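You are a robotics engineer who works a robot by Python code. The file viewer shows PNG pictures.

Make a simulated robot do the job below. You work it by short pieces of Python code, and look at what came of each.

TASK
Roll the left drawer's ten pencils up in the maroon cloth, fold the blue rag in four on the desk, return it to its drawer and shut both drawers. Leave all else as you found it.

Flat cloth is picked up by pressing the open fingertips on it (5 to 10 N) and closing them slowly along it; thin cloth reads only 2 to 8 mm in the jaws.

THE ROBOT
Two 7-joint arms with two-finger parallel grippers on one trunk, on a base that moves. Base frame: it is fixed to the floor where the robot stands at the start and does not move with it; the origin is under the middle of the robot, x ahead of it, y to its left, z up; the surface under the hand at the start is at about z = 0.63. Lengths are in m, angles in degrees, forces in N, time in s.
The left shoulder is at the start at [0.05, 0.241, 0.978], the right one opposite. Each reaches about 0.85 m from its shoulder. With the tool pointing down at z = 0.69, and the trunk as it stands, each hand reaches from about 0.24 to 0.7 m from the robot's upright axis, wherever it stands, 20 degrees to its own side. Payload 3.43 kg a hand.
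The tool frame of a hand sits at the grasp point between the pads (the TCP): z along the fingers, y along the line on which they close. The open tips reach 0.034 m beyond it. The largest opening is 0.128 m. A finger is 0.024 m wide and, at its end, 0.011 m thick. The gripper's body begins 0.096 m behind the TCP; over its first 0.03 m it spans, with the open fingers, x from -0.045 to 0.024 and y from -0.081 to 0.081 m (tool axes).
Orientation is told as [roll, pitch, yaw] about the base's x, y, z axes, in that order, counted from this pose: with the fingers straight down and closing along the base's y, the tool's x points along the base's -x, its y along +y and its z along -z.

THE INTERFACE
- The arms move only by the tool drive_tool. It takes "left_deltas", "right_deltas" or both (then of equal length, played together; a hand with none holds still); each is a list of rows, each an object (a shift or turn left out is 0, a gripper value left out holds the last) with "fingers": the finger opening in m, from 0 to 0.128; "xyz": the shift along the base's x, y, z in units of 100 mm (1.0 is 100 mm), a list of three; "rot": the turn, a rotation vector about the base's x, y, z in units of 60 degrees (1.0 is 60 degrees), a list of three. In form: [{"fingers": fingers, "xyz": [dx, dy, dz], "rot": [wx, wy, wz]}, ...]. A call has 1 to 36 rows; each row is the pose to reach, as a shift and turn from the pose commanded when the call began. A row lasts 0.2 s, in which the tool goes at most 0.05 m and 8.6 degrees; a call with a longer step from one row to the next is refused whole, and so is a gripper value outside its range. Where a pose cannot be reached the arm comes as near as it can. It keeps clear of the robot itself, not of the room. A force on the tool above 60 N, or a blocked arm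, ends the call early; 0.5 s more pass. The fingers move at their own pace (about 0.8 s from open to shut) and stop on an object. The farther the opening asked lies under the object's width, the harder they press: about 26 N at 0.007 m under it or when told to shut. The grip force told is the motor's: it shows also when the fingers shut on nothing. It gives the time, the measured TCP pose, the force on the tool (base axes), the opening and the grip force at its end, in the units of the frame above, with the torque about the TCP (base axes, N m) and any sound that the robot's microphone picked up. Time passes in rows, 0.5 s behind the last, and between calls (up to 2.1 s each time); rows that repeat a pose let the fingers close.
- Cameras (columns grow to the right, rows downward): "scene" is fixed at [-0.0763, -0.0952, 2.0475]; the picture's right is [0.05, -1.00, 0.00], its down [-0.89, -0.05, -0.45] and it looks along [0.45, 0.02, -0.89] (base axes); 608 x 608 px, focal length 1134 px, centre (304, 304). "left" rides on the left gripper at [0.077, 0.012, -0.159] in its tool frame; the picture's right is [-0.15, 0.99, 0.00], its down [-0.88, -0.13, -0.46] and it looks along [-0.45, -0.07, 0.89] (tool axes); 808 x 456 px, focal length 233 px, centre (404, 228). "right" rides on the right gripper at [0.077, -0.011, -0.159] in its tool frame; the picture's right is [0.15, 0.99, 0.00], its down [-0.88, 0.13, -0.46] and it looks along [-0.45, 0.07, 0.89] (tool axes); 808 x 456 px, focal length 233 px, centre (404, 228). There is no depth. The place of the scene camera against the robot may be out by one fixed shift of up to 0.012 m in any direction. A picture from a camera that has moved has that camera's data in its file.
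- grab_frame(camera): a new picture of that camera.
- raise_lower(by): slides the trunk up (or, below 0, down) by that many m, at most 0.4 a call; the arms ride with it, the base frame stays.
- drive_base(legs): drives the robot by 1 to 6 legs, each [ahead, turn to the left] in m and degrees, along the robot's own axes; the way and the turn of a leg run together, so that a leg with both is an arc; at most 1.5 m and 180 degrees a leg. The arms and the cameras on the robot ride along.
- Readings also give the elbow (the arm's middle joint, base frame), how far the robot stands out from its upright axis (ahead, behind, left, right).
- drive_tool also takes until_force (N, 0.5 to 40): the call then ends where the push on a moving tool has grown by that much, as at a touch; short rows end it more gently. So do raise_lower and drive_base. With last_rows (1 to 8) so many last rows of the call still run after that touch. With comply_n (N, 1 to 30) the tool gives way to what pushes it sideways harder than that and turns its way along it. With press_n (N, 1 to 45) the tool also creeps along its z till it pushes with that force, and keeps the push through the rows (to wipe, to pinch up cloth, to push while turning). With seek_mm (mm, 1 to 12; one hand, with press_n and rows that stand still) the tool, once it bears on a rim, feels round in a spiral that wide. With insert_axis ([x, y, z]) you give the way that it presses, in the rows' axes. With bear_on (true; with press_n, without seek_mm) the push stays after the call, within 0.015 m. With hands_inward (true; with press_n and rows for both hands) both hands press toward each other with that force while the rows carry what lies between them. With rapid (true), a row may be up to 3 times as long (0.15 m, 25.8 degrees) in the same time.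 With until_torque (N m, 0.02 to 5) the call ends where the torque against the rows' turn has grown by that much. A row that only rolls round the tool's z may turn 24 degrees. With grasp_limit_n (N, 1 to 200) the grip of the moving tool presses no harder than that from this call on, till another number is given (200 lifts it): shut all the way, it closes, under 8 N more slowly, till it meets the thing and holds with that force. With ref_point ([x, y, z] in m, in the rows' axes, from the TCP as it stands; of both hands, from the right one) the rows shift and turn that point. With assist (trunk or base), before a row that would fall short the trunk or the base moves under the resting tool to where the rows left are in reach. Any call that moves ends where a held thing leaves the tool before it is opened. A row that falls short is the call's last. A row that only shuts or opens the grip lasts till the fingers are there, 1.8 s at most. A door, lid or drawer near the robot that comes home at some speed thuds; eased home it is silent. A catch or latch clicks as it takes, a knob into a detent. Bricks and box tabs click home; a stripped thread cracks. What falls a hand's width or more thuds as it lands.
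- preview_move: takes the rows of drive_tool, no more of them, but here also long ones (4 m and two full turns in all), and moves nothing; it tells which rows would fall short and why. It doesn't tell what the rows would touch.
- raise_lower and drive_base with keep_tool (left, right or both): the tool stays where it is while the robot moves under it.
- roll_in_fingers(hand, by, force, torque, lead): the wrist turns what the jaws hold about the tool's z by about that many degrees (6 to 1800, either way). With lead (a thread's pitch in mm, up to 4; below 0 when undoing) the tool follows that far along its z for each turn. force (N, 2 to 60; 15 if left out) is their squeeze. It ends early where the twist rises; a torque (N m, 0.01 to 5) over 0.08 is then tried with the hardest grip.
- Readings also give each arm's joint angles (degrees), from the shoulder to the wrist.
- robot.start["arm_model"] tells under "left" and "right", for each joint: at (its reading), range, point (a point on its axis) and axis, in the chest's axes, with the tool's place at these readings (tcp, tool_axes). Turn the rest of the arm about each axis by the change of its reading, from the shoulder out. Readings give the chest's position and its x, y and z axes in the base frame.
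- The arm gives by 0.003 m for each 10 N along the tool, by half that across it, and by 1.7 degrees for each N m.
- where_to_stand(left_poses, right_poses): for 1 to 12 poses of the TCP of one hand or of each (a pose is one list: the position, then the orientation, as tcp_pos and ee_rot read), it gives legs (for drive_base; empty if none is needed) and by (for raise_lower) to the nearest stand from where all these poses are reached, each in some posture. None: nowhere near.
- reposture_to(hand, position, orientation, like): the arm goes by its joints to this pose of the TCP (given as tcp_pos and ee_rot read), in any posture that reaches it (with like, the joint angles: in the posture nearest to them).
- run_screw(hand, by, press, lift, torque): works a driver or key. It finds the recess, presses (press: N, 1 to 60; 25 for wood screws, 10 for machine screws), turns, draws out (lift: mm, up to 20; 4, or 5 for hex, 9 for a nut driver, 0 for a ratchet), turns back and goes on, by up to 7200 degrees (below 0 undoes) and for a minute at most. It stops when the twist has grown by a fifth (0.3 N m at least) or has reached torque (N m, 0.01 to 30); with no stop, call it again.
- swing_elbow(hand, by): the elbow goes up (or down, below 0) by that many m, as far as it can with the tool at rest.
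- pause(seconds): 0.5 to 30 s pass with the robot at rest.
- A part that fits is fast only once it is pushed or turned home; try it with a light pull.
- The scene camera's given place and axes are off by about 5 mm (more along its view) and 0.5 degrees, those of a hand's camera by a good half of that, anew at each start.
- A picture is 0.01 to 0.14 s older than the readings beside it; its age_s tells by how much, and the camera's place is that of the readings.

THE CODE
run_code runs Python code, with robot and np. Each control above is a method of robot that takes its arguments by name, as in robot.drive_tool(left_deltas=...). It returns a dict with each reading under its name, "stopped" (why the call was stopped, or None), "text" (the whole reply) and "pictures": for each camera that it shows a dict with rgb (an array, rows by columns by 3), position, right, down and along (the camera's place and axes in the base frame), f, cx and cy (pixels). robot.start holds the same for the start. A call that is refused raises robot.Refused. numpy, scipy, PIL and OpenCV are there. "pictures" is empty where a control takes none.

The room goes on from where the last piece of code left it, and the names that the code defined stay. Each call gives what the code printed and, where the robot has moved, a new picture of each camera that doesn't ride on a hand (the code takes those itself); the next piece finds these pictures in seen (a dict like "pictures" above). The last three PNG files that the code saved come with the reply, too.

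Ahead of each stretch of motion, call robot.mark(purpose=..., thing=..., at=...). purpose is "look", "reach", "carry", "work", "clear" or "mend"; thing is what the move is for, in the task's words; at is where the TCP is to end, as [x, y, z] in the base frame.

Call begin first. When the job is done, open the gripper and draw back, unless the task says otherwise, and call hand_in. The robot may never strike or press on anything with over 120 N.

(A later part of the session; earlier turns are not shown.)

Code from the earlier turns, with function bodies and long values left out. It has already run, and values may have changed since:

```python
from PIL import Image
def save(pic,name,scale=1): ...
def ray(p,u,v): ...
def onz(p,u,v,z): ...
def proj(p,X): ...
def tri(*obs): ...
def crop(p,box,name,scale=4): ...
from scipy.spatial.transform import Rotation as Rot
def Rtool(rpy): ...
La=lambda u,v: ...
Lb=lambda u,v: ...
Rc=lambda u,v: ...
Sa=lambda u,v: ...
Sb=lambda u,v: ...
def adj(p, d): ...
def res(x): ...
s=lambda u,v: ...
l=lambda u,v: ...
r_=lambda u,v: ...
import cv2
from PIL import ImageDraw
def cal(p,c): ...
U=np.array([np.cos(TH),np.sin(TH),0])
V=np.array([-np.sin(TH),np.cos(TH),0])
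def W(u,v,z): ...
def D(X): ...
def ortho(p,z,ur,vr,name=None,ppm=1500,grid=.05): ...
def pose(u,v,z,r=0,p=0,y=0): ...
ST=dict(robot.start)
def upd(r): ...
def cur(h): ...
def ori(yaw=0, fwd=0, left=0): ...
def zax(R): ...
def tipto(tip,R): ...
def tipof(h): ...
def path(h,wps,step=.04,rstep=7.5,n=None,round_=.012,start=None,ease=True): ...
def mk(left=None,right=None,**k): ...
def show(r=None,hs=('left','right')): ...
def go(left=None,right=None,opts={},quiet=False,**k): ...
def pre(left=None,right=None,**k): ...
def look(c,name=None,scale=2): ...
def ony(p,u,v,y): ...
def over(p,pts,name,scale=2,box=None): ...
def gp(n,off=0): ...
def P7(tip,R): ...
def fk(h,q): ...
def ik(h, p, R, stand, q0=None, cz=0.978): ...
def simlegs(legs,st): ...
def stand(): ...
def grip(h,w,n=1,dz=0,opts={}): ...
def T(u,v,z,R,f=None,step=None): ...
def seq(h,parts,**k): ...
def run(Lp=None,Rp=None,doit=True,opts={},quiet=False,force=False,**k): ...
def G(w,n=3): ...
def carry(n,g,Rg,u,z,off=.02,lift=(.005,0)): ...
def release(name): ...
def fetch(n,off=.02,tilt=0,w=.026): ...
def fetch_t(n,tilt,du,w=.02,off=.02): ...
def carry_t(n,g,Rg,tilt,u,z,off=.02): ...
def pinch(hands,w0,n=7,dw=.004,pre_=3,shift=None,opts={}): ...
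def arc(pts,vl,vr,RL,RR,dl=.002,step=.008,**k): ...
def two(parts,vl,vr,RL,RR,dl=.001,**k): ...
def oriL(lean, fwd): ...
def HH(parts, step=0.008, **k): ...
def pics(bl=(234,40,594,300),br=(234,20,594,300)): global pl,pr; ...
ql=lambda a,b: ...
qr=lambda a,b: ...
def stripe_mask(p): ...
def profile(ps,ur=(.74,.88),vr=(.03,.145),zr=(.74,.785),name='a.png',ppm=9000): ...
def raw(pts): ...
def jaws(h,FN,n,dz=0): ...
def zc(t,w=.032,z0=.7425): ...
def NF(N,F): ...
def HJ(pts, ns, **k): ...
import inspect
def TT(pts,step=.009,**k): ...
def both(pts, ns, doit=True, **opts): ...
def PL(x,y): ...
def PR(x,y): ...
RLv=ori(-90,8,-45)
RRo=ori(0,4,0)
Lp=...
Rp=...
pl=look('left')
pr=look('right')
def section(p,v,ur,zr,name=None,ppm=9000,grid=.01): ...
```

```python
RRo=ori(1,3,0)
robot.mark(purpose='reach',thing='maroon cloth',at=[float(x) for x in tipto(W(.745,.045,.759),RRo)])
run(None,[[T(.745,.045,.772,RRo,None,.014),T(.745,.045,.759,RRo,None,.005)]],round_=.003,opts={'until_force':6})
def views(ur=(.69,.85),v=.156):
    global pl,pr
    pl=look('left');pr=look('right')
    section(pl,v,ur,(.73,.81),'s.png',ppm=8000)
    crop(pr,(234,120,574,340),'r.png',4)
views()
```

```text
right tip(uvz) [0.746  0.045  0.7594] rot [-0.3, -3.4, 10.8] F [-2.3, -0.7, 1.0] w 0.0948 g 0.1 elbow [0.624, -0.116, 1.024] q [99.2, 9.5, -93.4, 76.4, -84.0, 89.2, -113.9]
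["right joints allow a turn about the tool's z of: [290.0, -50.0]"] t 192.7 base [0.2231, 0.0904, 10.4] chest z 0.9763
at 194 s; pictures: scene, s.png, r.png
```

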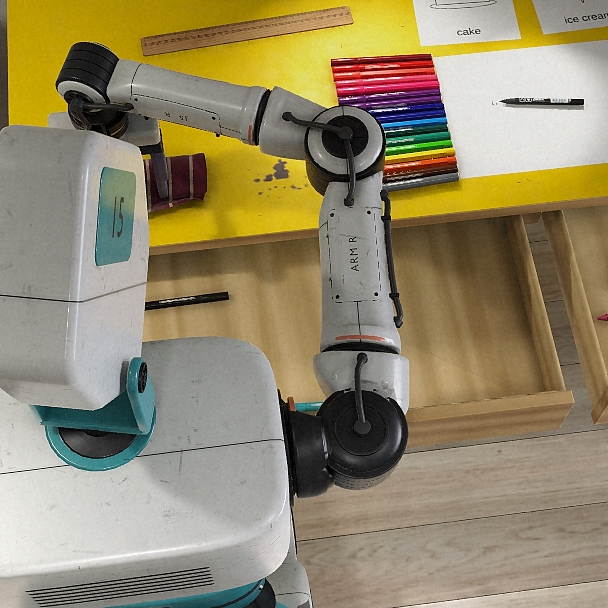

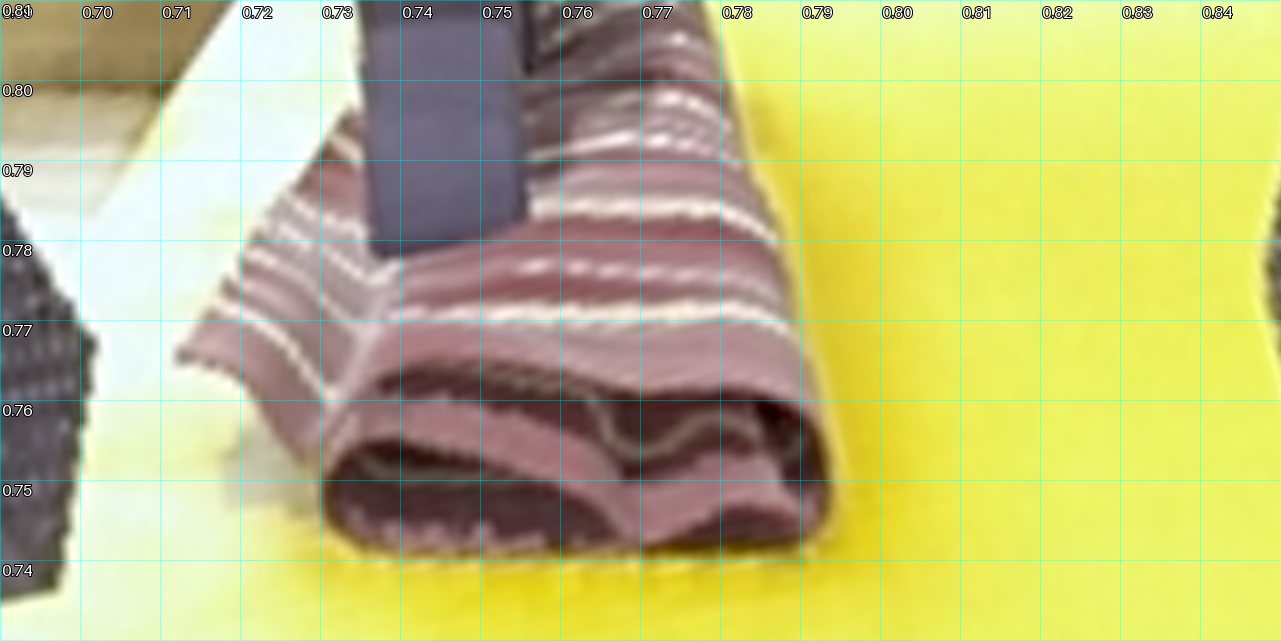

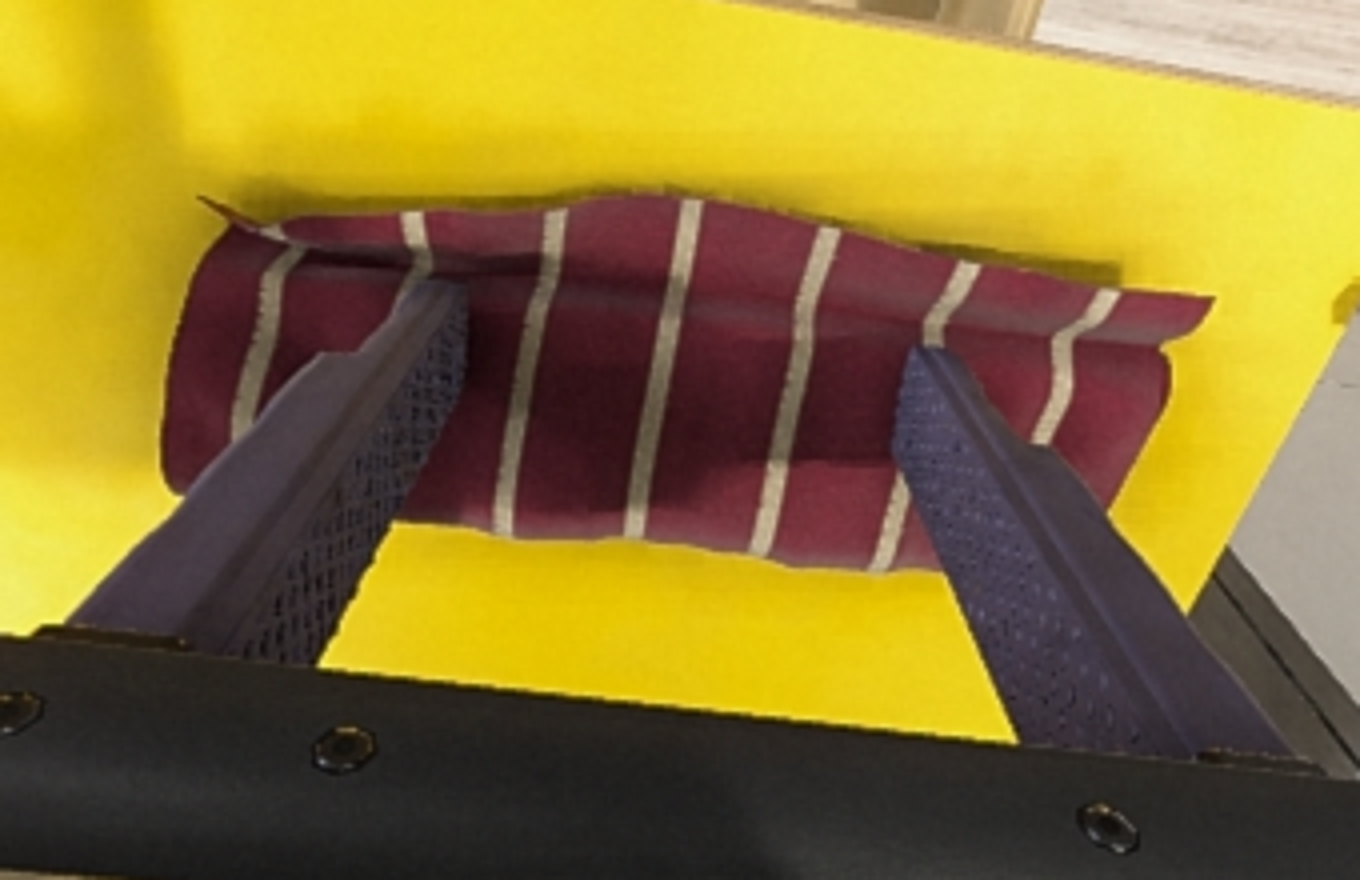

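```python
robot.mark(purpose='work',thing='maroon cloth',at=[float(x) for x in tipto(W(.746,.045,.7555),RRo)])
r=upd(robot.drive_tool(right_deltas=raw([(0,-.002),(0,-.0036),(0,-.0036),(0,-.0036)])));show(r,['right'])
views()
```

```text
right tip(uvz) [0.7459 0.0452 0.7559] rot [-0.3, -3.4, 10.8] F [-1.4, -0.5, 1.5] w 0.0948 g 0.1 elbow [0.624, -0.116, 1.022] q [98.8, 9.5, -93.6, 76.6, -84.3, 88.9, -113.8]
["right joints allow a turn about the tool's z of: [290.0, -50.0]"] t 195.8 base [0.2231, 0.0904, 10.4] chest z 0.9763
at 197 s; pictures: scene, s.png, r.png
```

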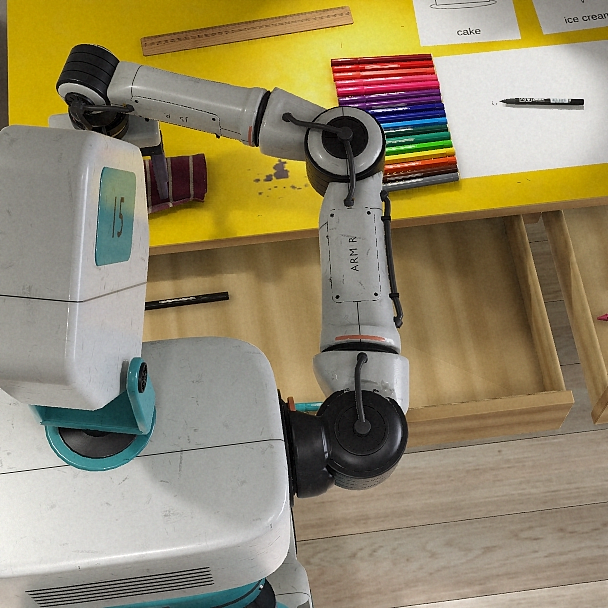

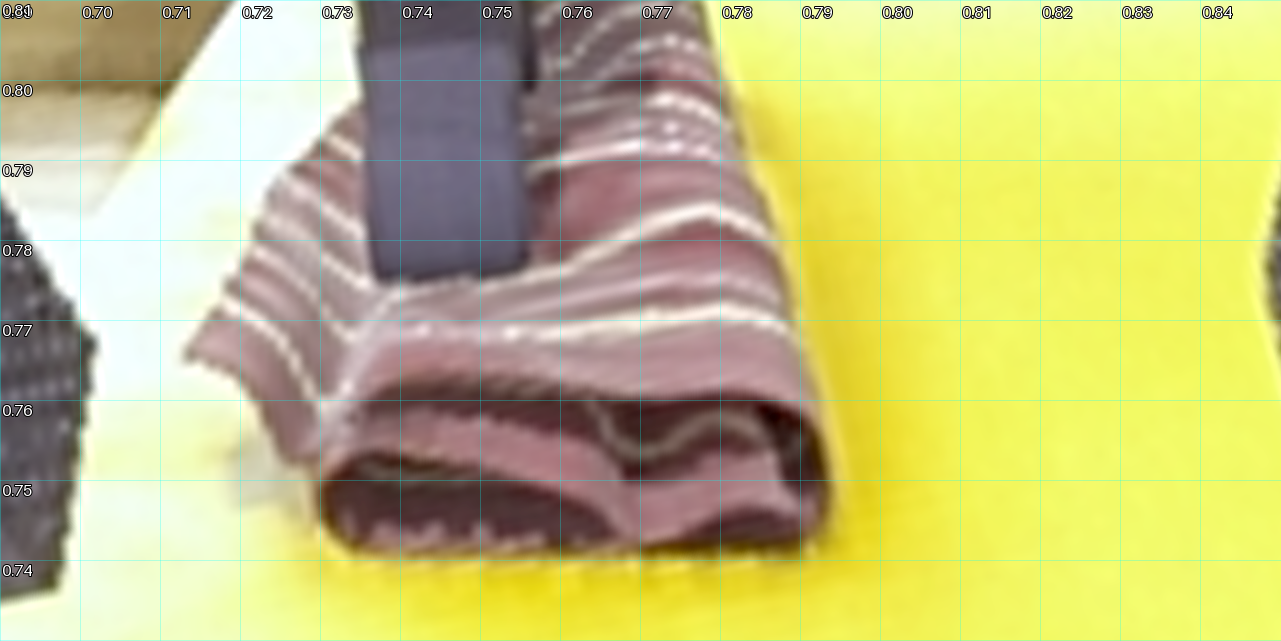

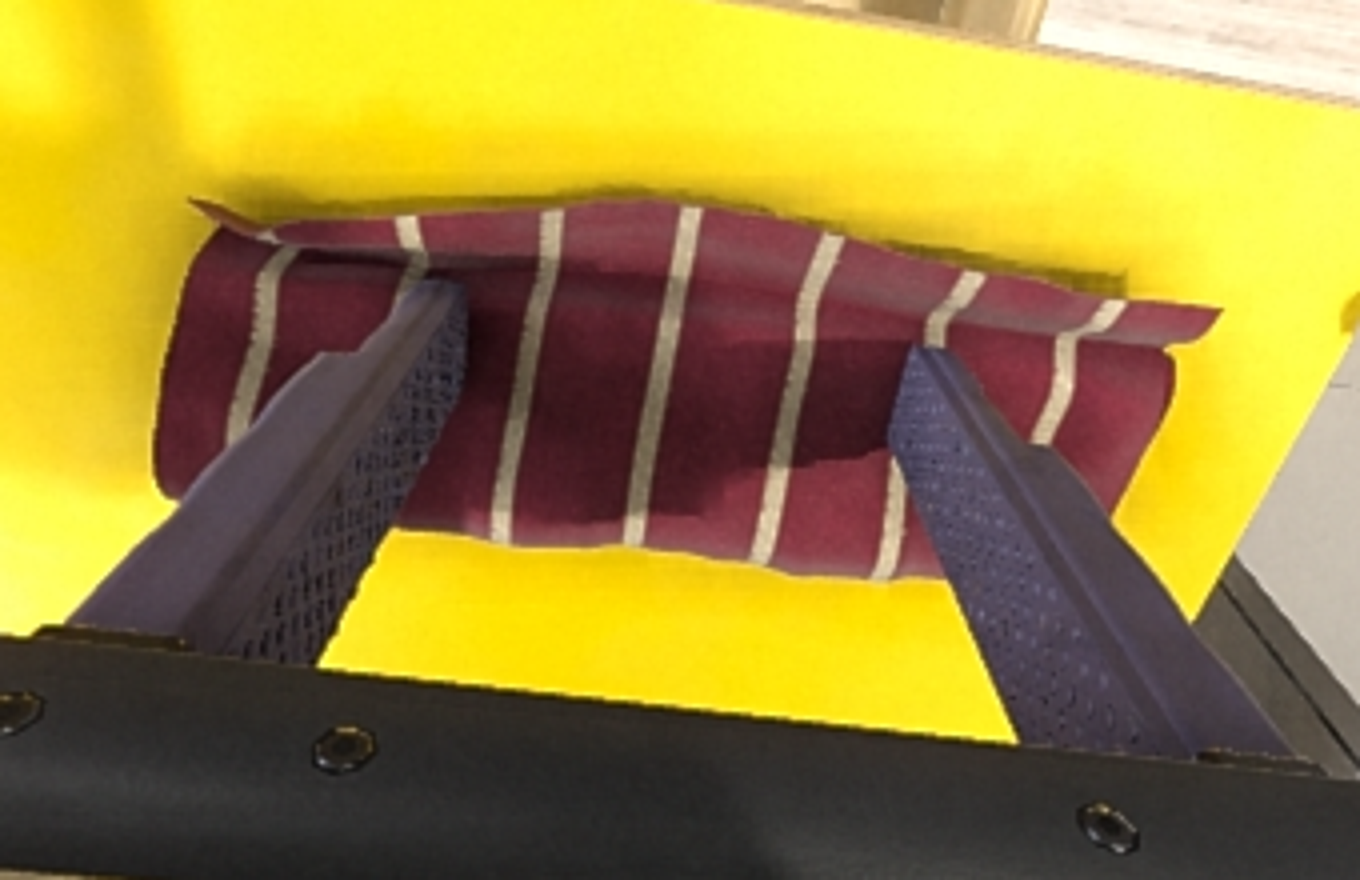

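```python
robot.mark(purpose='work',thing='maroon cloth',at=[float(x) for x in tipto(W(.776,.045,.754),RRo)])
r=upd(robot.drive_tool(right_deltas=raw([(0,0),(0,0),(.003,0),(.008,0),(.014,0),(.020,0),(.026,0),(.030,0)]),press_n=4));show(r,['right'])
views()
```

```text
right tip(uvz) [0.7758 0.0454 0.7549] rot [-0.1, -3.3, 10.8] F [-1.8, -1.5, 2.4] w 0.0948 g 0.0 elbow [0.623, -0.099, 1.018] q [98.0, 6.5, -93.7, 67.2, -84.5, 89.1, -120.1]
["right joints allow a turn about the tool's z of: [290.0, -50.0]"] t 200.0 base [0.2231, 0.0904, 10.4] chest z 0.9763
at 200 s; pictures: scene, s.png, r.png
```

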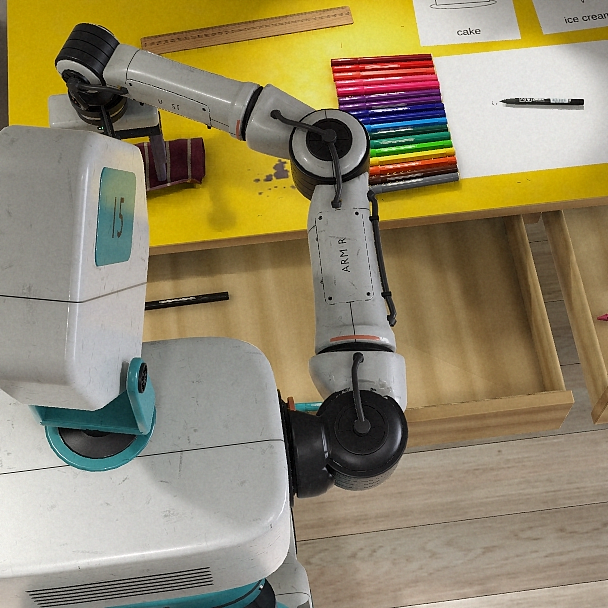

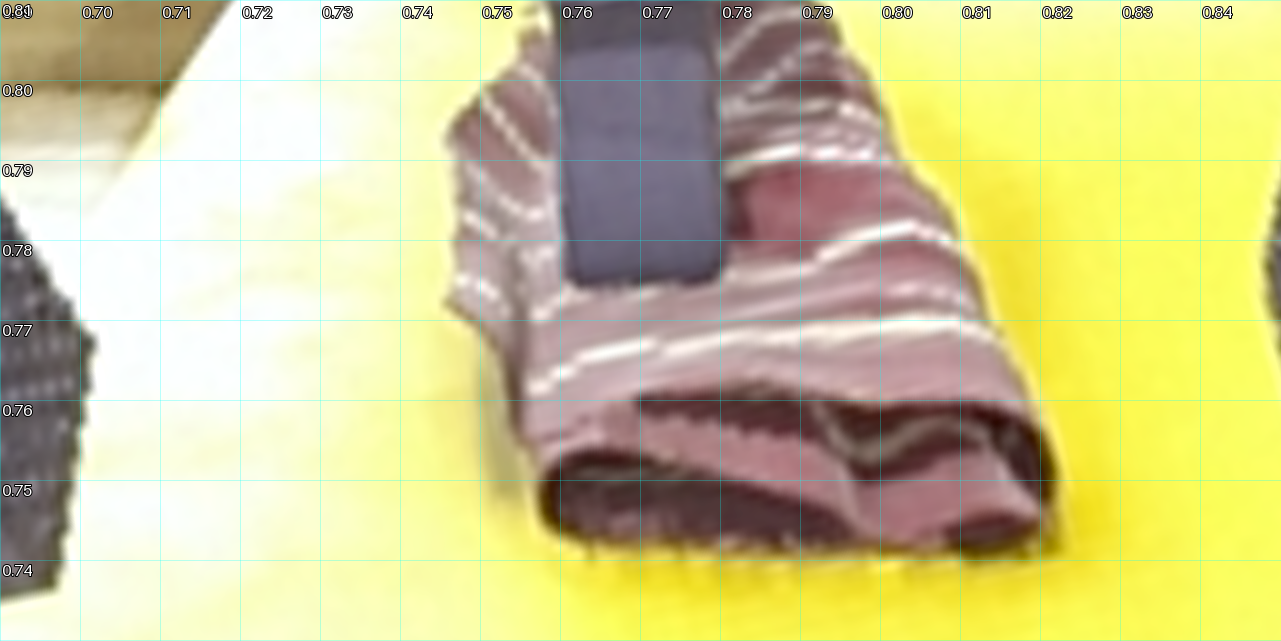

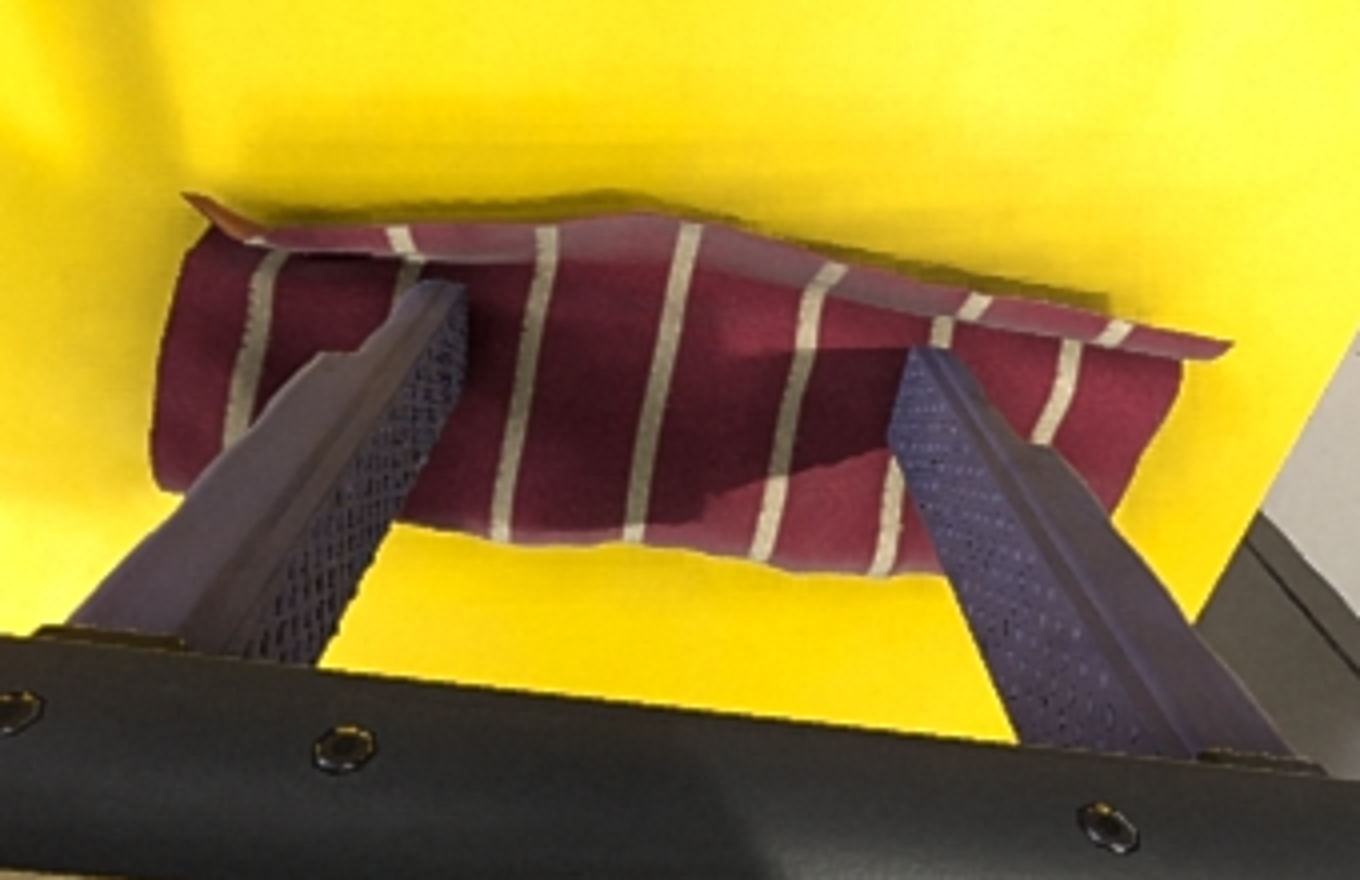

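```python
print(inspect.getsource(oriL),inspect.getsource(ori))
def PRc(x,y): return ray(pr,234+x/4,120+y/4)
for nm,pts in (('edge',[(1125,322),(980,296),(838,265),(692,224),(546,228),(400,228),(250,238)]),('valley',[(1072,345),(945,322),(822,290),(685,262),(540,262),(410,262),(272,255)])):
    for x,y in pts:
        print(nm,[D(onz(pr,234+x/4,120+y/4,z)).round(4).tolist() for z in ((.765,.773) if nm=='edge' else (.756,))])
crop(pl,(334,180,444,270),'l.png',12)
```

```text
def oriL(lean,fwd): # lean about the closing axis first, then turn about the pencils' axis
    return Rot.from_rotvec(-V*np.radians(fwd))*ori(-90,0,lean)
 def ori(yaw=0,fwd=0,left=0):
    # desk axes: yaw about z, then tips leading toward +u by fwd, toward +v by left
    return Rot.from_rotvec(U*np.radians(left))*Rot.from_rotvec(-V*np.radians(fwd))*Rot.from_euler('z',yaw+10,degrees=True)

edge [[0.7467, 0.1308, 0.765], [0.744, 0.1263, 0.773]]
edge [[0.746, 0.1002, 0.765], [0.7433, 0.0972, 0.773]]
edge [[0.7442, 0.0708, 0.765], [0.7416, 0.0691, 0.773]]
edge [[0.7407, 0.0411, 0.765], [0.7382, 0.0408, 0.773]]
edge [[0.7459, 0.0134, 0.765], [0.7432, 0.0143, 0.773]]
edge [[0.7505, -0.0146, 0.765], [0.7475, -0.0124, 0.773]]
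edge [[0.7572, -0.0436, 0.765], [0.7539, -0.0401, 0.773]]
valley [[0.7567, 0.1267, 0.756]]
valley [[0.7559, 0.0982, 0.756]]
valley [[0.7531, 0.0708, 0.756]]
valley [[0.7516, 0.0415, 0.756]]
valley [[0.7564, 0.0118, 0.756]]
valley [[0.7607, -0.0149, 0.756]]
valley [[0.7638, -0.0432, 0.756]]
at 200 s; pictures: l.png
```

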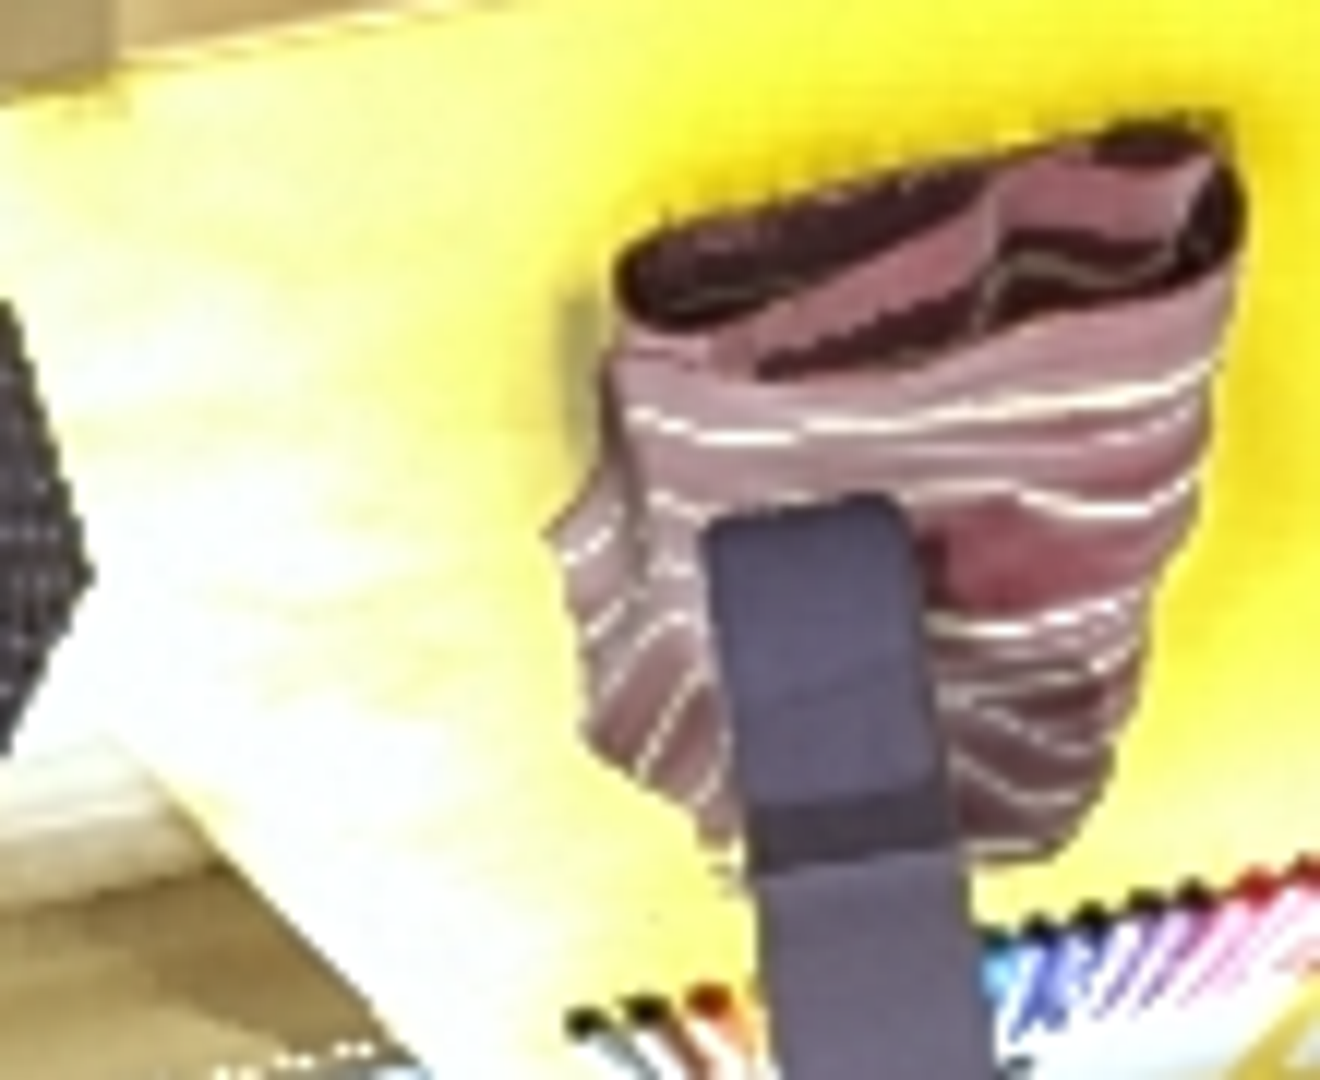

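```python
CF={'left':(.112,-24,0.),'right':(-.018,4,.004)}
def HB(pts,ns,doit=True,**opts):
    # synchronous rows for both hands through (u,z,turn[,opening]) key points
    d={}
    for h in ('left','right'):
        v,le,du=CF[h]
        p0,Rs=cur(h);K=[(tipof(h),Rs)]+[(W(p[0]+du,v,p[1]),oriL(le,p[2])) for p in pts]
        rows=[];w0=ST[h+'_width']
        for j,n in enumerate(ns):
            for t in np.arange(1,n+1)/n:
                tp=K[j][0]*(1-t)+K[j+1][0]*t
                R=Rot.from_rotvec((K[j+1][1]*K[j][1].inv()).as_rotvec()*t)*K[j][1]
                row={'xyz':((tipto(tp,R)-p0)*10).round(5).tolist(),'rot':(np.degrees((R*Rs.inv()).as_rotvec())/60).round(5).tolist()}
                if len(pts[j])>3 and pts[j][3] is not None: row['fingers']=round(float(w0*(1-t)+pts[j][3]*t),4)
                rows.append(row)
            if len(pts[j])>3 and pts[j][3] is not None: w0=pts[j][3]
        d[h+'_deltas']=rows
    t=robot.preview_move(**d)['text']
    if 'every row is in reach' not in t or not doit: print('PREVIEW',t);return None
    r=upd(robot.drive_tool(**d,**opts));show(r);return r
def TH(h,u,z,t,w=None,step=None):
    v,le,du=CF[h];return T(u+du,v,z,oriL(le,t),w,step)
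# whole plan, preview only
plan=[(.7385,.782,35),(.7555,.758,35),(.775,.80,50),(.815,.835,65),(.848,.838,70),(.805,.852,62),(.76,.835,52),(.725,.80,45),(.708,.768,42)]
for h in ('left','right'):
    p0,Rs=cur(h);rows=[]
    for u,z,t in plan:
        P,R,_=TH(h,u,z,t);rows.append({'xyz':((P-p0)*10).round(5).tolist(),'rot':(np.degrees((R*Rs.inv()).as_rotvec())/60).round(5).tolist()})
    globals()['rows_'+h]=rows
print(robot.preview_move(left_deltas=rows_left,right_deltas=rows_right)['text'])
Rp=[[T(.776,.045,.775,RRo,None,.015),T(.765,.02,.80,ori(-30,12,2),.03,.03),TH('right',.7385,.782,35,.03,.03)]]
Lp=[[T(.765,.20,.805,ori(-90,15,-40),.03,.012),TH('left',.7385,.782,35,.03,.012)]]
run(Lp,Rp,doit=False,step=.03,round_=.01)
```

```text
every row is in reach
PREVIEW {'left': 14, 'right': 17} every row is in reach
at 200 s; pictures: scene
```

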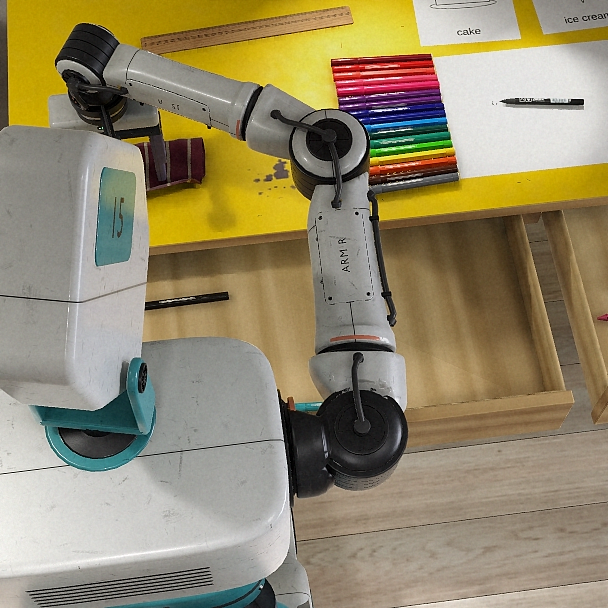

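```python
robot.mark(purpose='reach',thing='maroon cloth',at=[float(x) for x in TH('right',.7555,.758,35)[0]])
run(Lp,Rp,step=.03,round_=.01)
def views2(ur=(.69,.87),zr=(.73,.83),v=.156):
    global pl,pr
    pl=look('left');pr=look('right')
    section(pl,v,ur,zr,'s.png',ppm=7000)
    crop(pl,(294,100,514,260),'l.png',6)
    crop(pr,(274,0,554,280),'r.png',4)
views2()
```

```text
left tip(uvz) [0.7389 0.1126 0.7814] rot [37.4, -19.3, -94.1] F [0.1, 2.2, -0.4] w 0.0304 g 0.0 elbow [0.412, 0.588, 1.001] q [97.1, 47.8, -96.2, 124.8, 63.3, -56.0, -11.0]
right tip(uvz) [ 0.7425 -0.0179  0.781 ] rot [35.1, 3.3, -77.7] F [-1.1, 0.2, 0.9] w 0.0304 g 0.0 elbow [0.61, -0.233, 1.026] q [100.9, 31.4, -96.3, 120.4, -117.5, 80.8, 1.8]
["left joints allow a turn about the tool's z of: [190.0, -240.0]", "right joints allow a turn about the tool's z of: [200.0, -190.0]"] t 204.0 base [0.2231, 0.0905, 10.4] chest z 0.9761
at 206 s; pictures: scene, s.png, l.png, r.png
```

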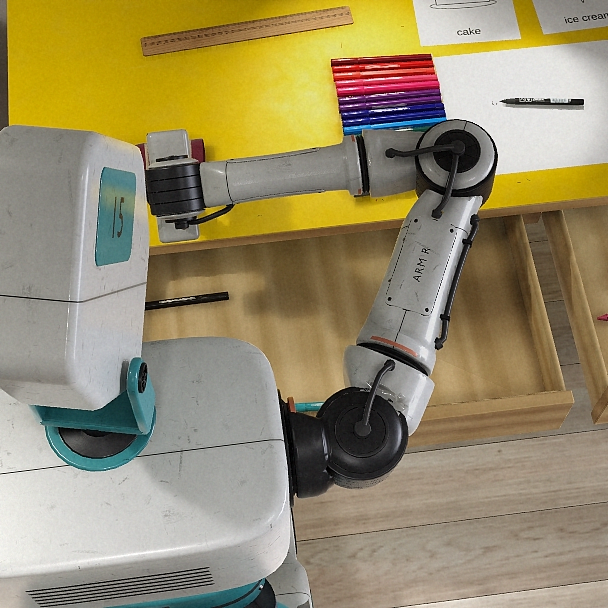

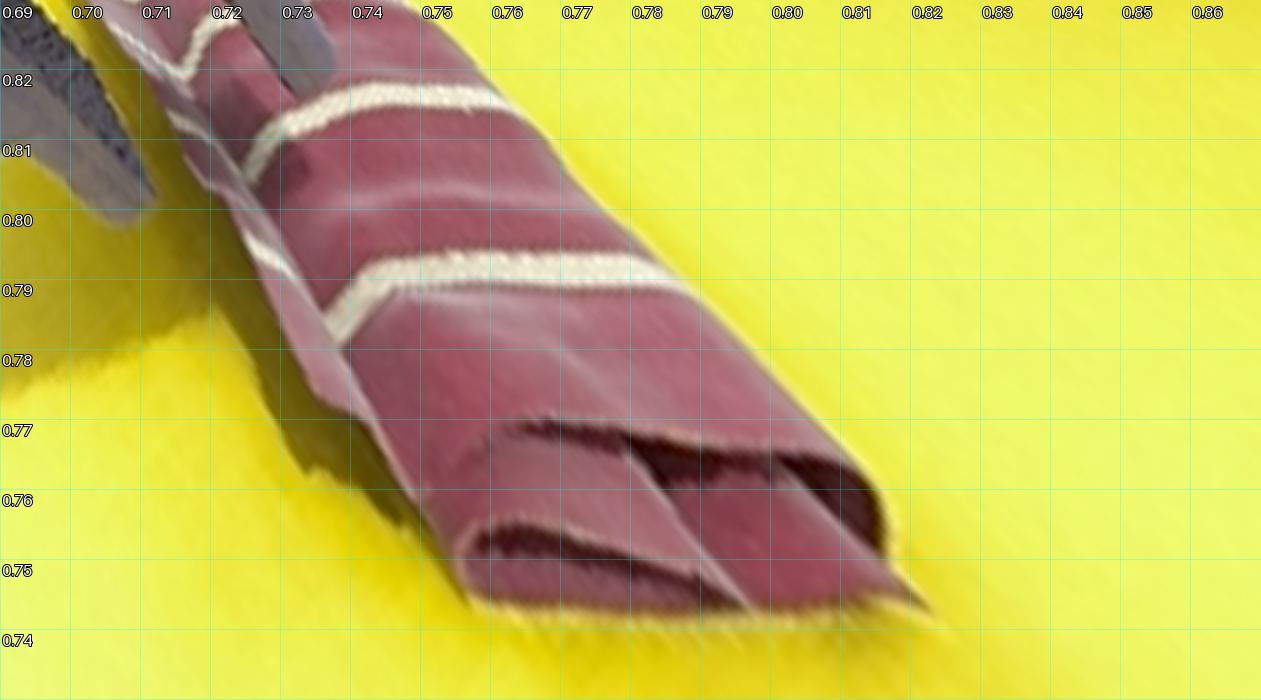

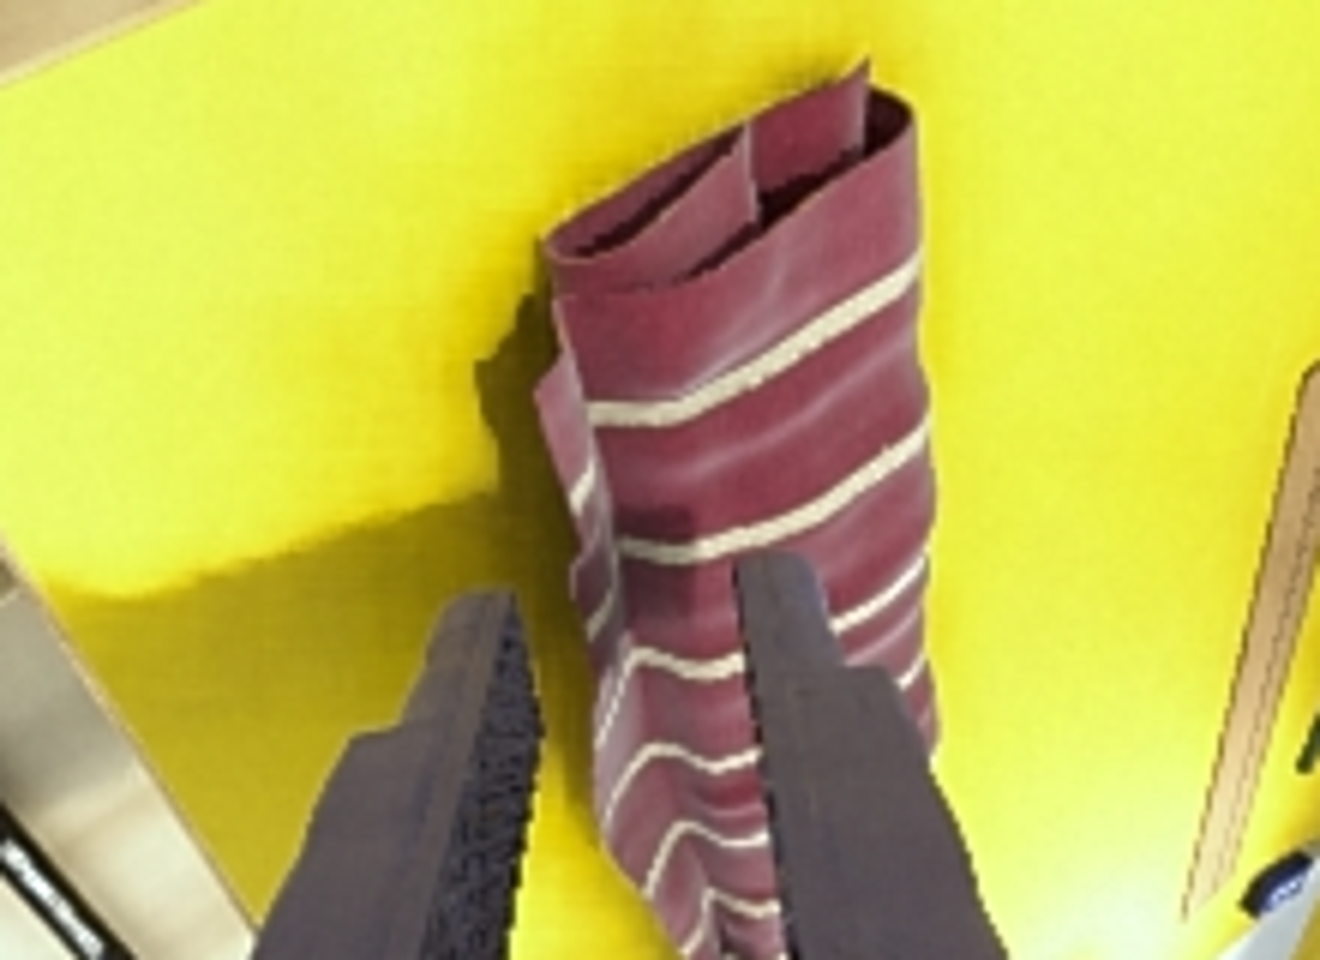

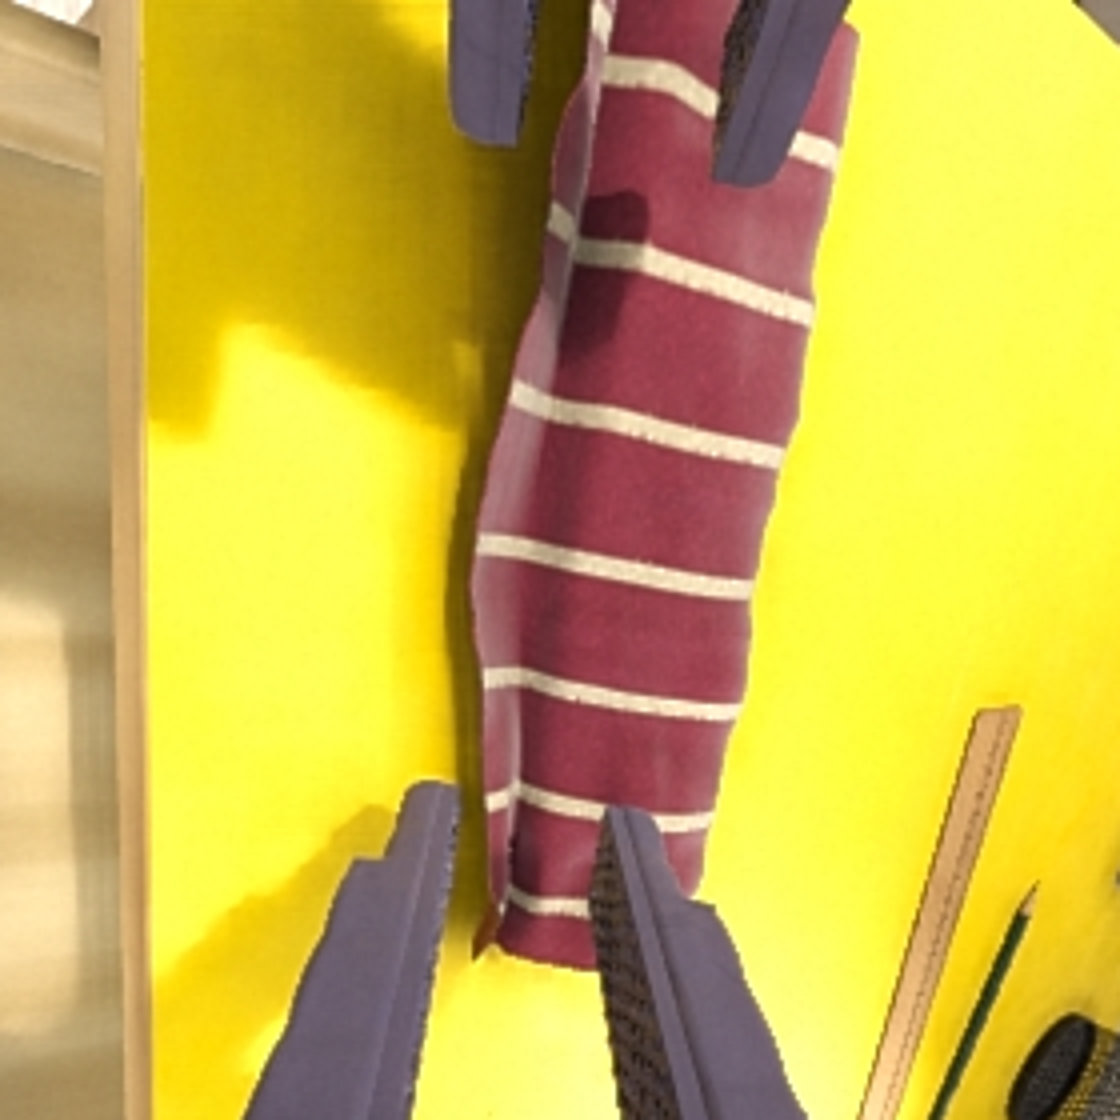

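```python
HB([(.748,.767,35),(.7545,.758,35,.022),(.7545,.758,35,.0),(.7545,.758,35,0.)],[2,2,2,1],grasp_limit_n=40)
views2()
```

```text
left tip(uvz) [0.7538 0.1127 0.7574] rot [37.3, -19.3, -94.1] F [-0.6, 1.7, 1.4] w 0.0016 g 26.1 elbow [0.417, 0.584, 0.993] q [94.9, 46.7, -98.8, 121.4, 60.2, -52.5, -11.5]
right tip(uvz) [ 0.7582 -0.018   0.7573] rot [34.9, 3.2, -77.3] F [-1.3, -0.8, 0.9] w 0.0016 g 25.6 elbow [0.612, -0.231, 1.013] q [98.1, 30.9, -98.4, 117.4, -120.9, 77.9, 0.2]
["left joints allow a turn about the tool's z of: [200.0, -250.0]", "right joints allow a turn about the tool's z of: [210.0, -190.0]"] t 208.4 base [0.2231, 0.0904, 10.4] chest z 0.9767
at 210 s; pictures: scene, s.png, l.png, r.png
```

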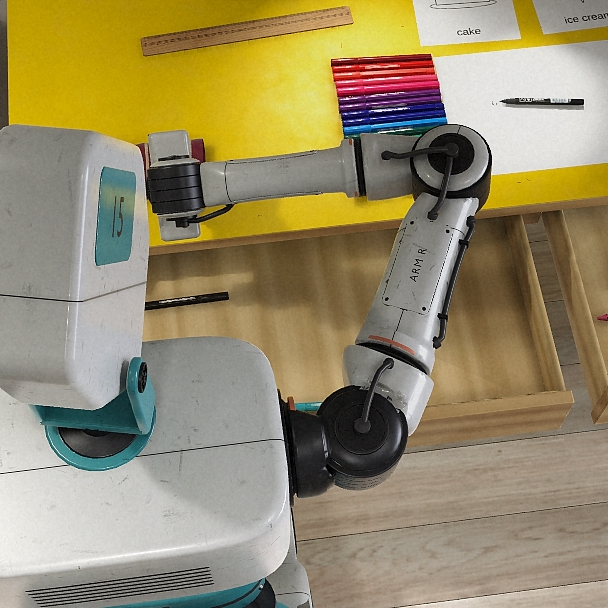

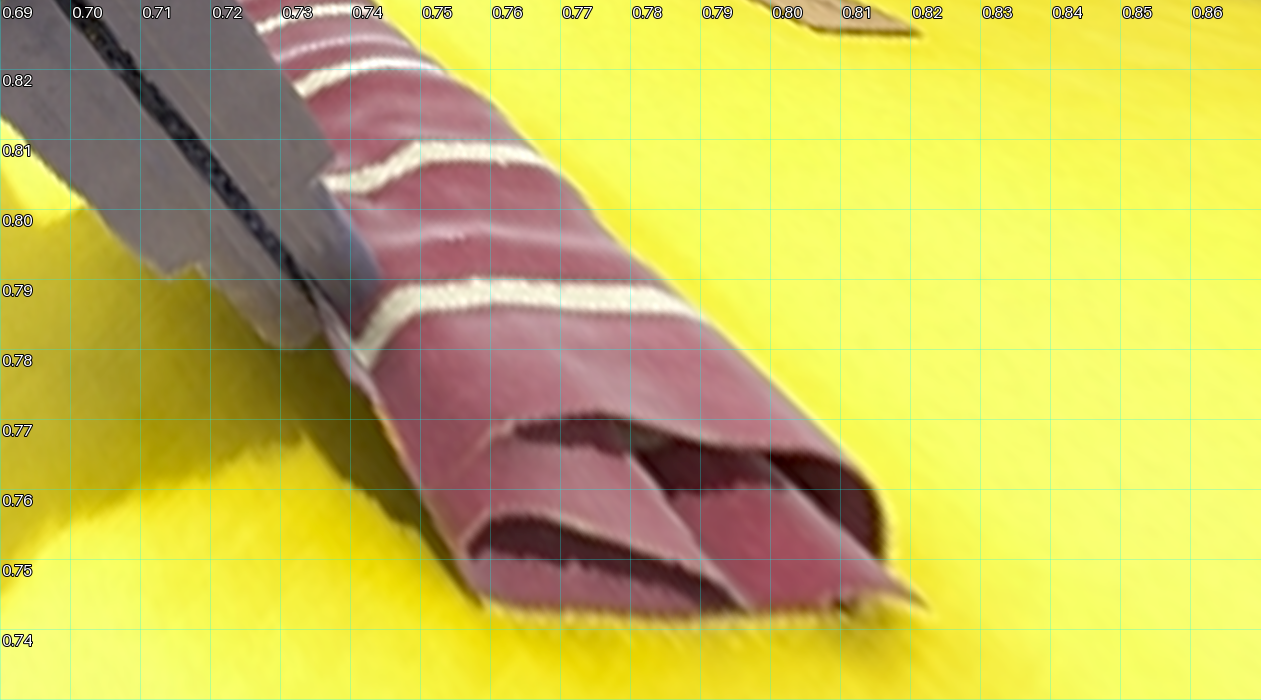

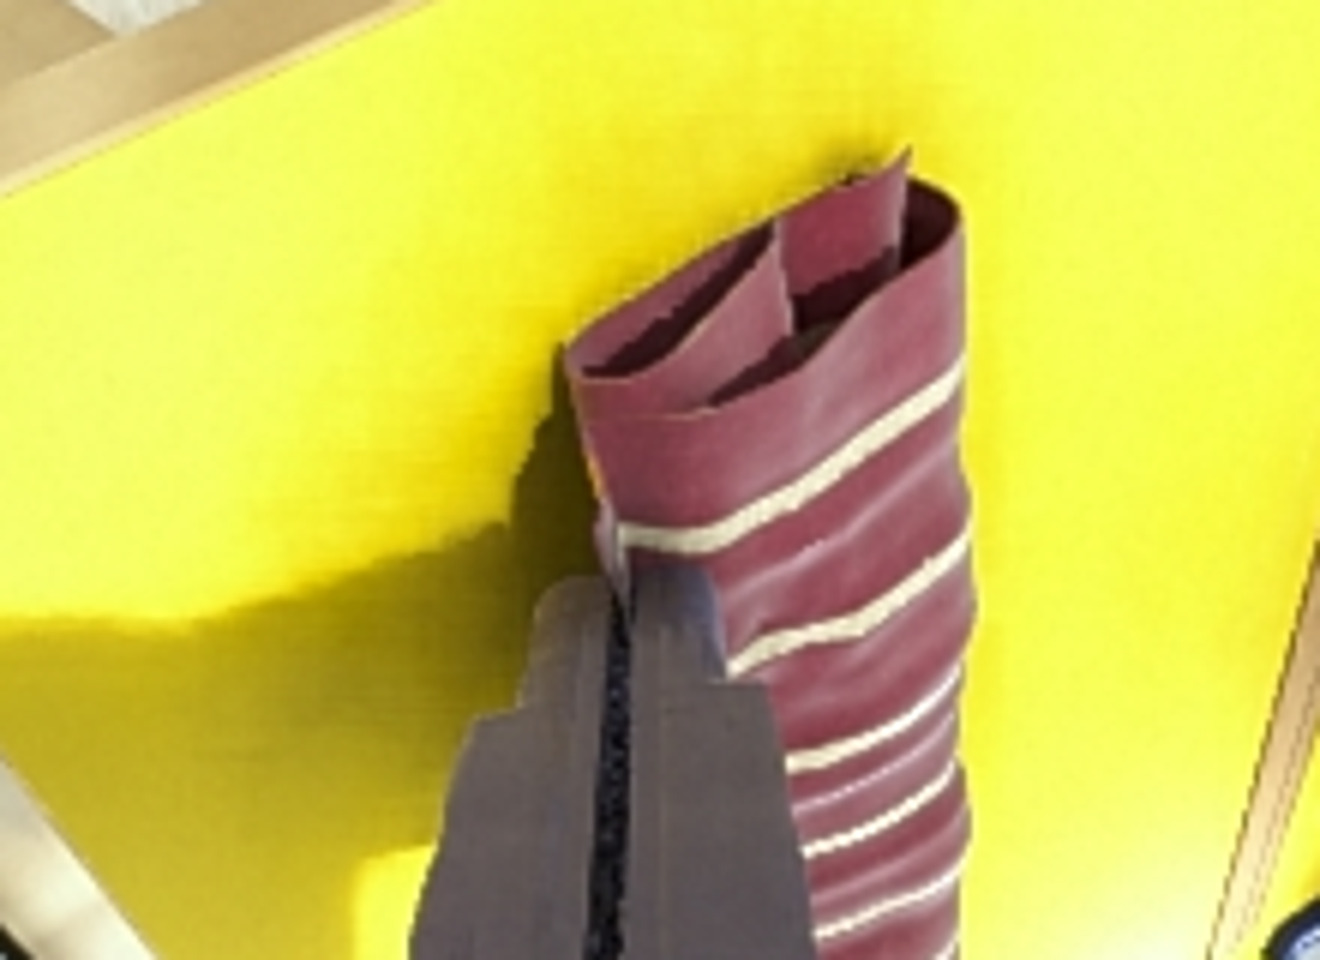

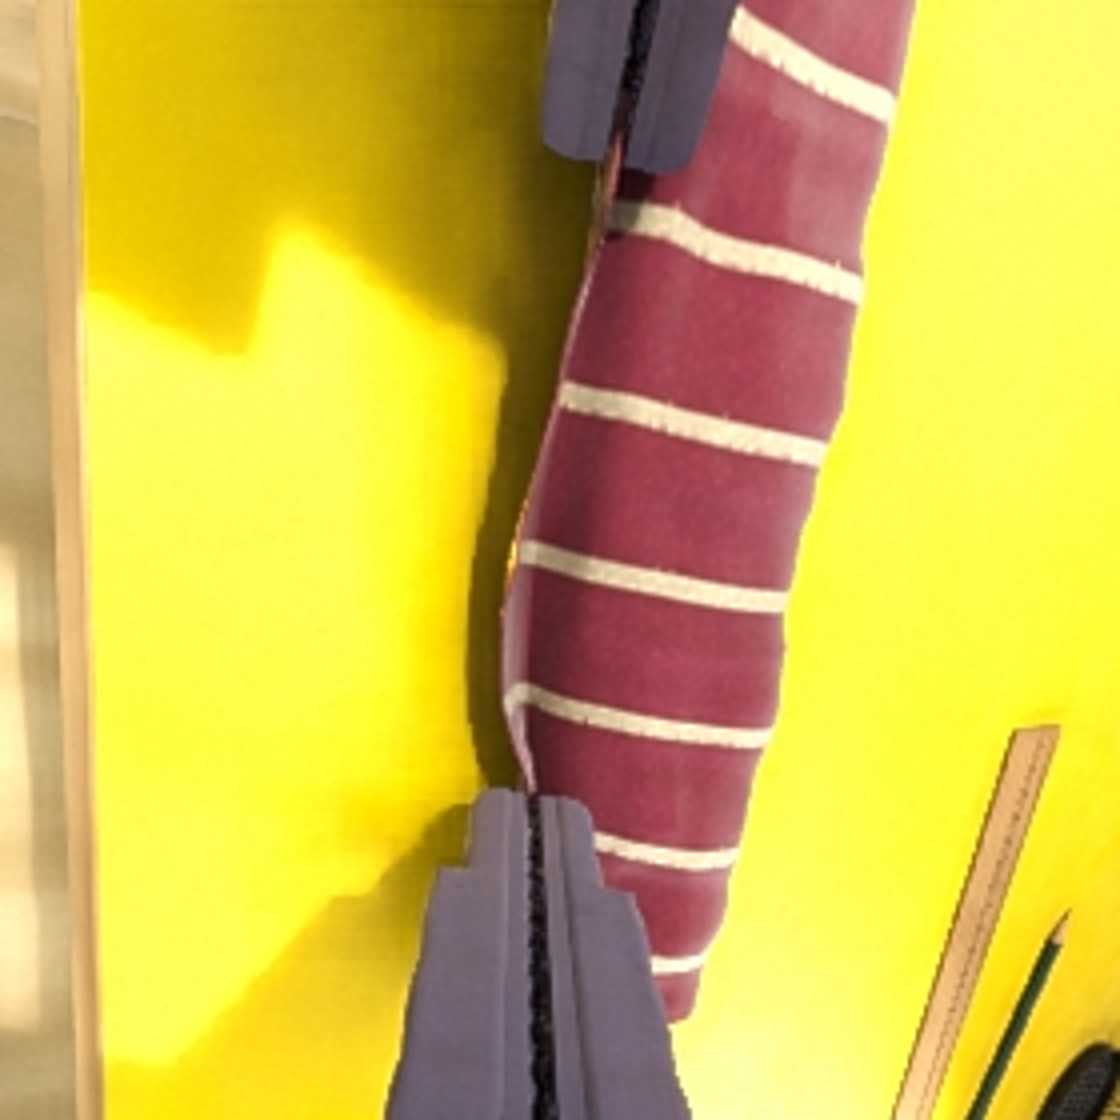

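```python
robot.mark(purpose='work',thing='maroon cloth',at=[float(x) for x in TH('right',.835,.832,70)[0]])
HB([(.760,.775,40),(.778,.802,50),(.808,.825,62),(.835,.832,70)],[2,2,2,2])
views2(ur=(.72,.90),zr=(.73,.85))
```

```text
left tip(uvz) [0.8346 0.111  0.8321] rot [71.6, -8.0, -103.2] F [-3.0, 2.5, 1.0] w 0.0016 g 25.9 elbow [0.414, 0.587, 0.955] q [85.1, 47.4, -96.5, 122.3, 9.9, -49.5, 1.6]
right tip(uvz) [ 0.8396 -0.018   0.8326] rot [69.8, 1.5, -76.4] F [-2.2, 0.6, 0.1] w 0.0014 g 25.7 elbow [0.616, -0.222, 1.007] q [97.6, 29.1, -108.0, 120.0, -162.8, 81.0, 15.1]
["left joints allow a turn about the tool's z of: [220.0, -270.0]", "right joints allow a turn about the tool's z of: [160.0, -230.0]"] t 213.1 base [0.2231, 0.0904, 10.4] chest z 0.9764
at 215 s; pictures: scene, s.png, l.png, r.png
```

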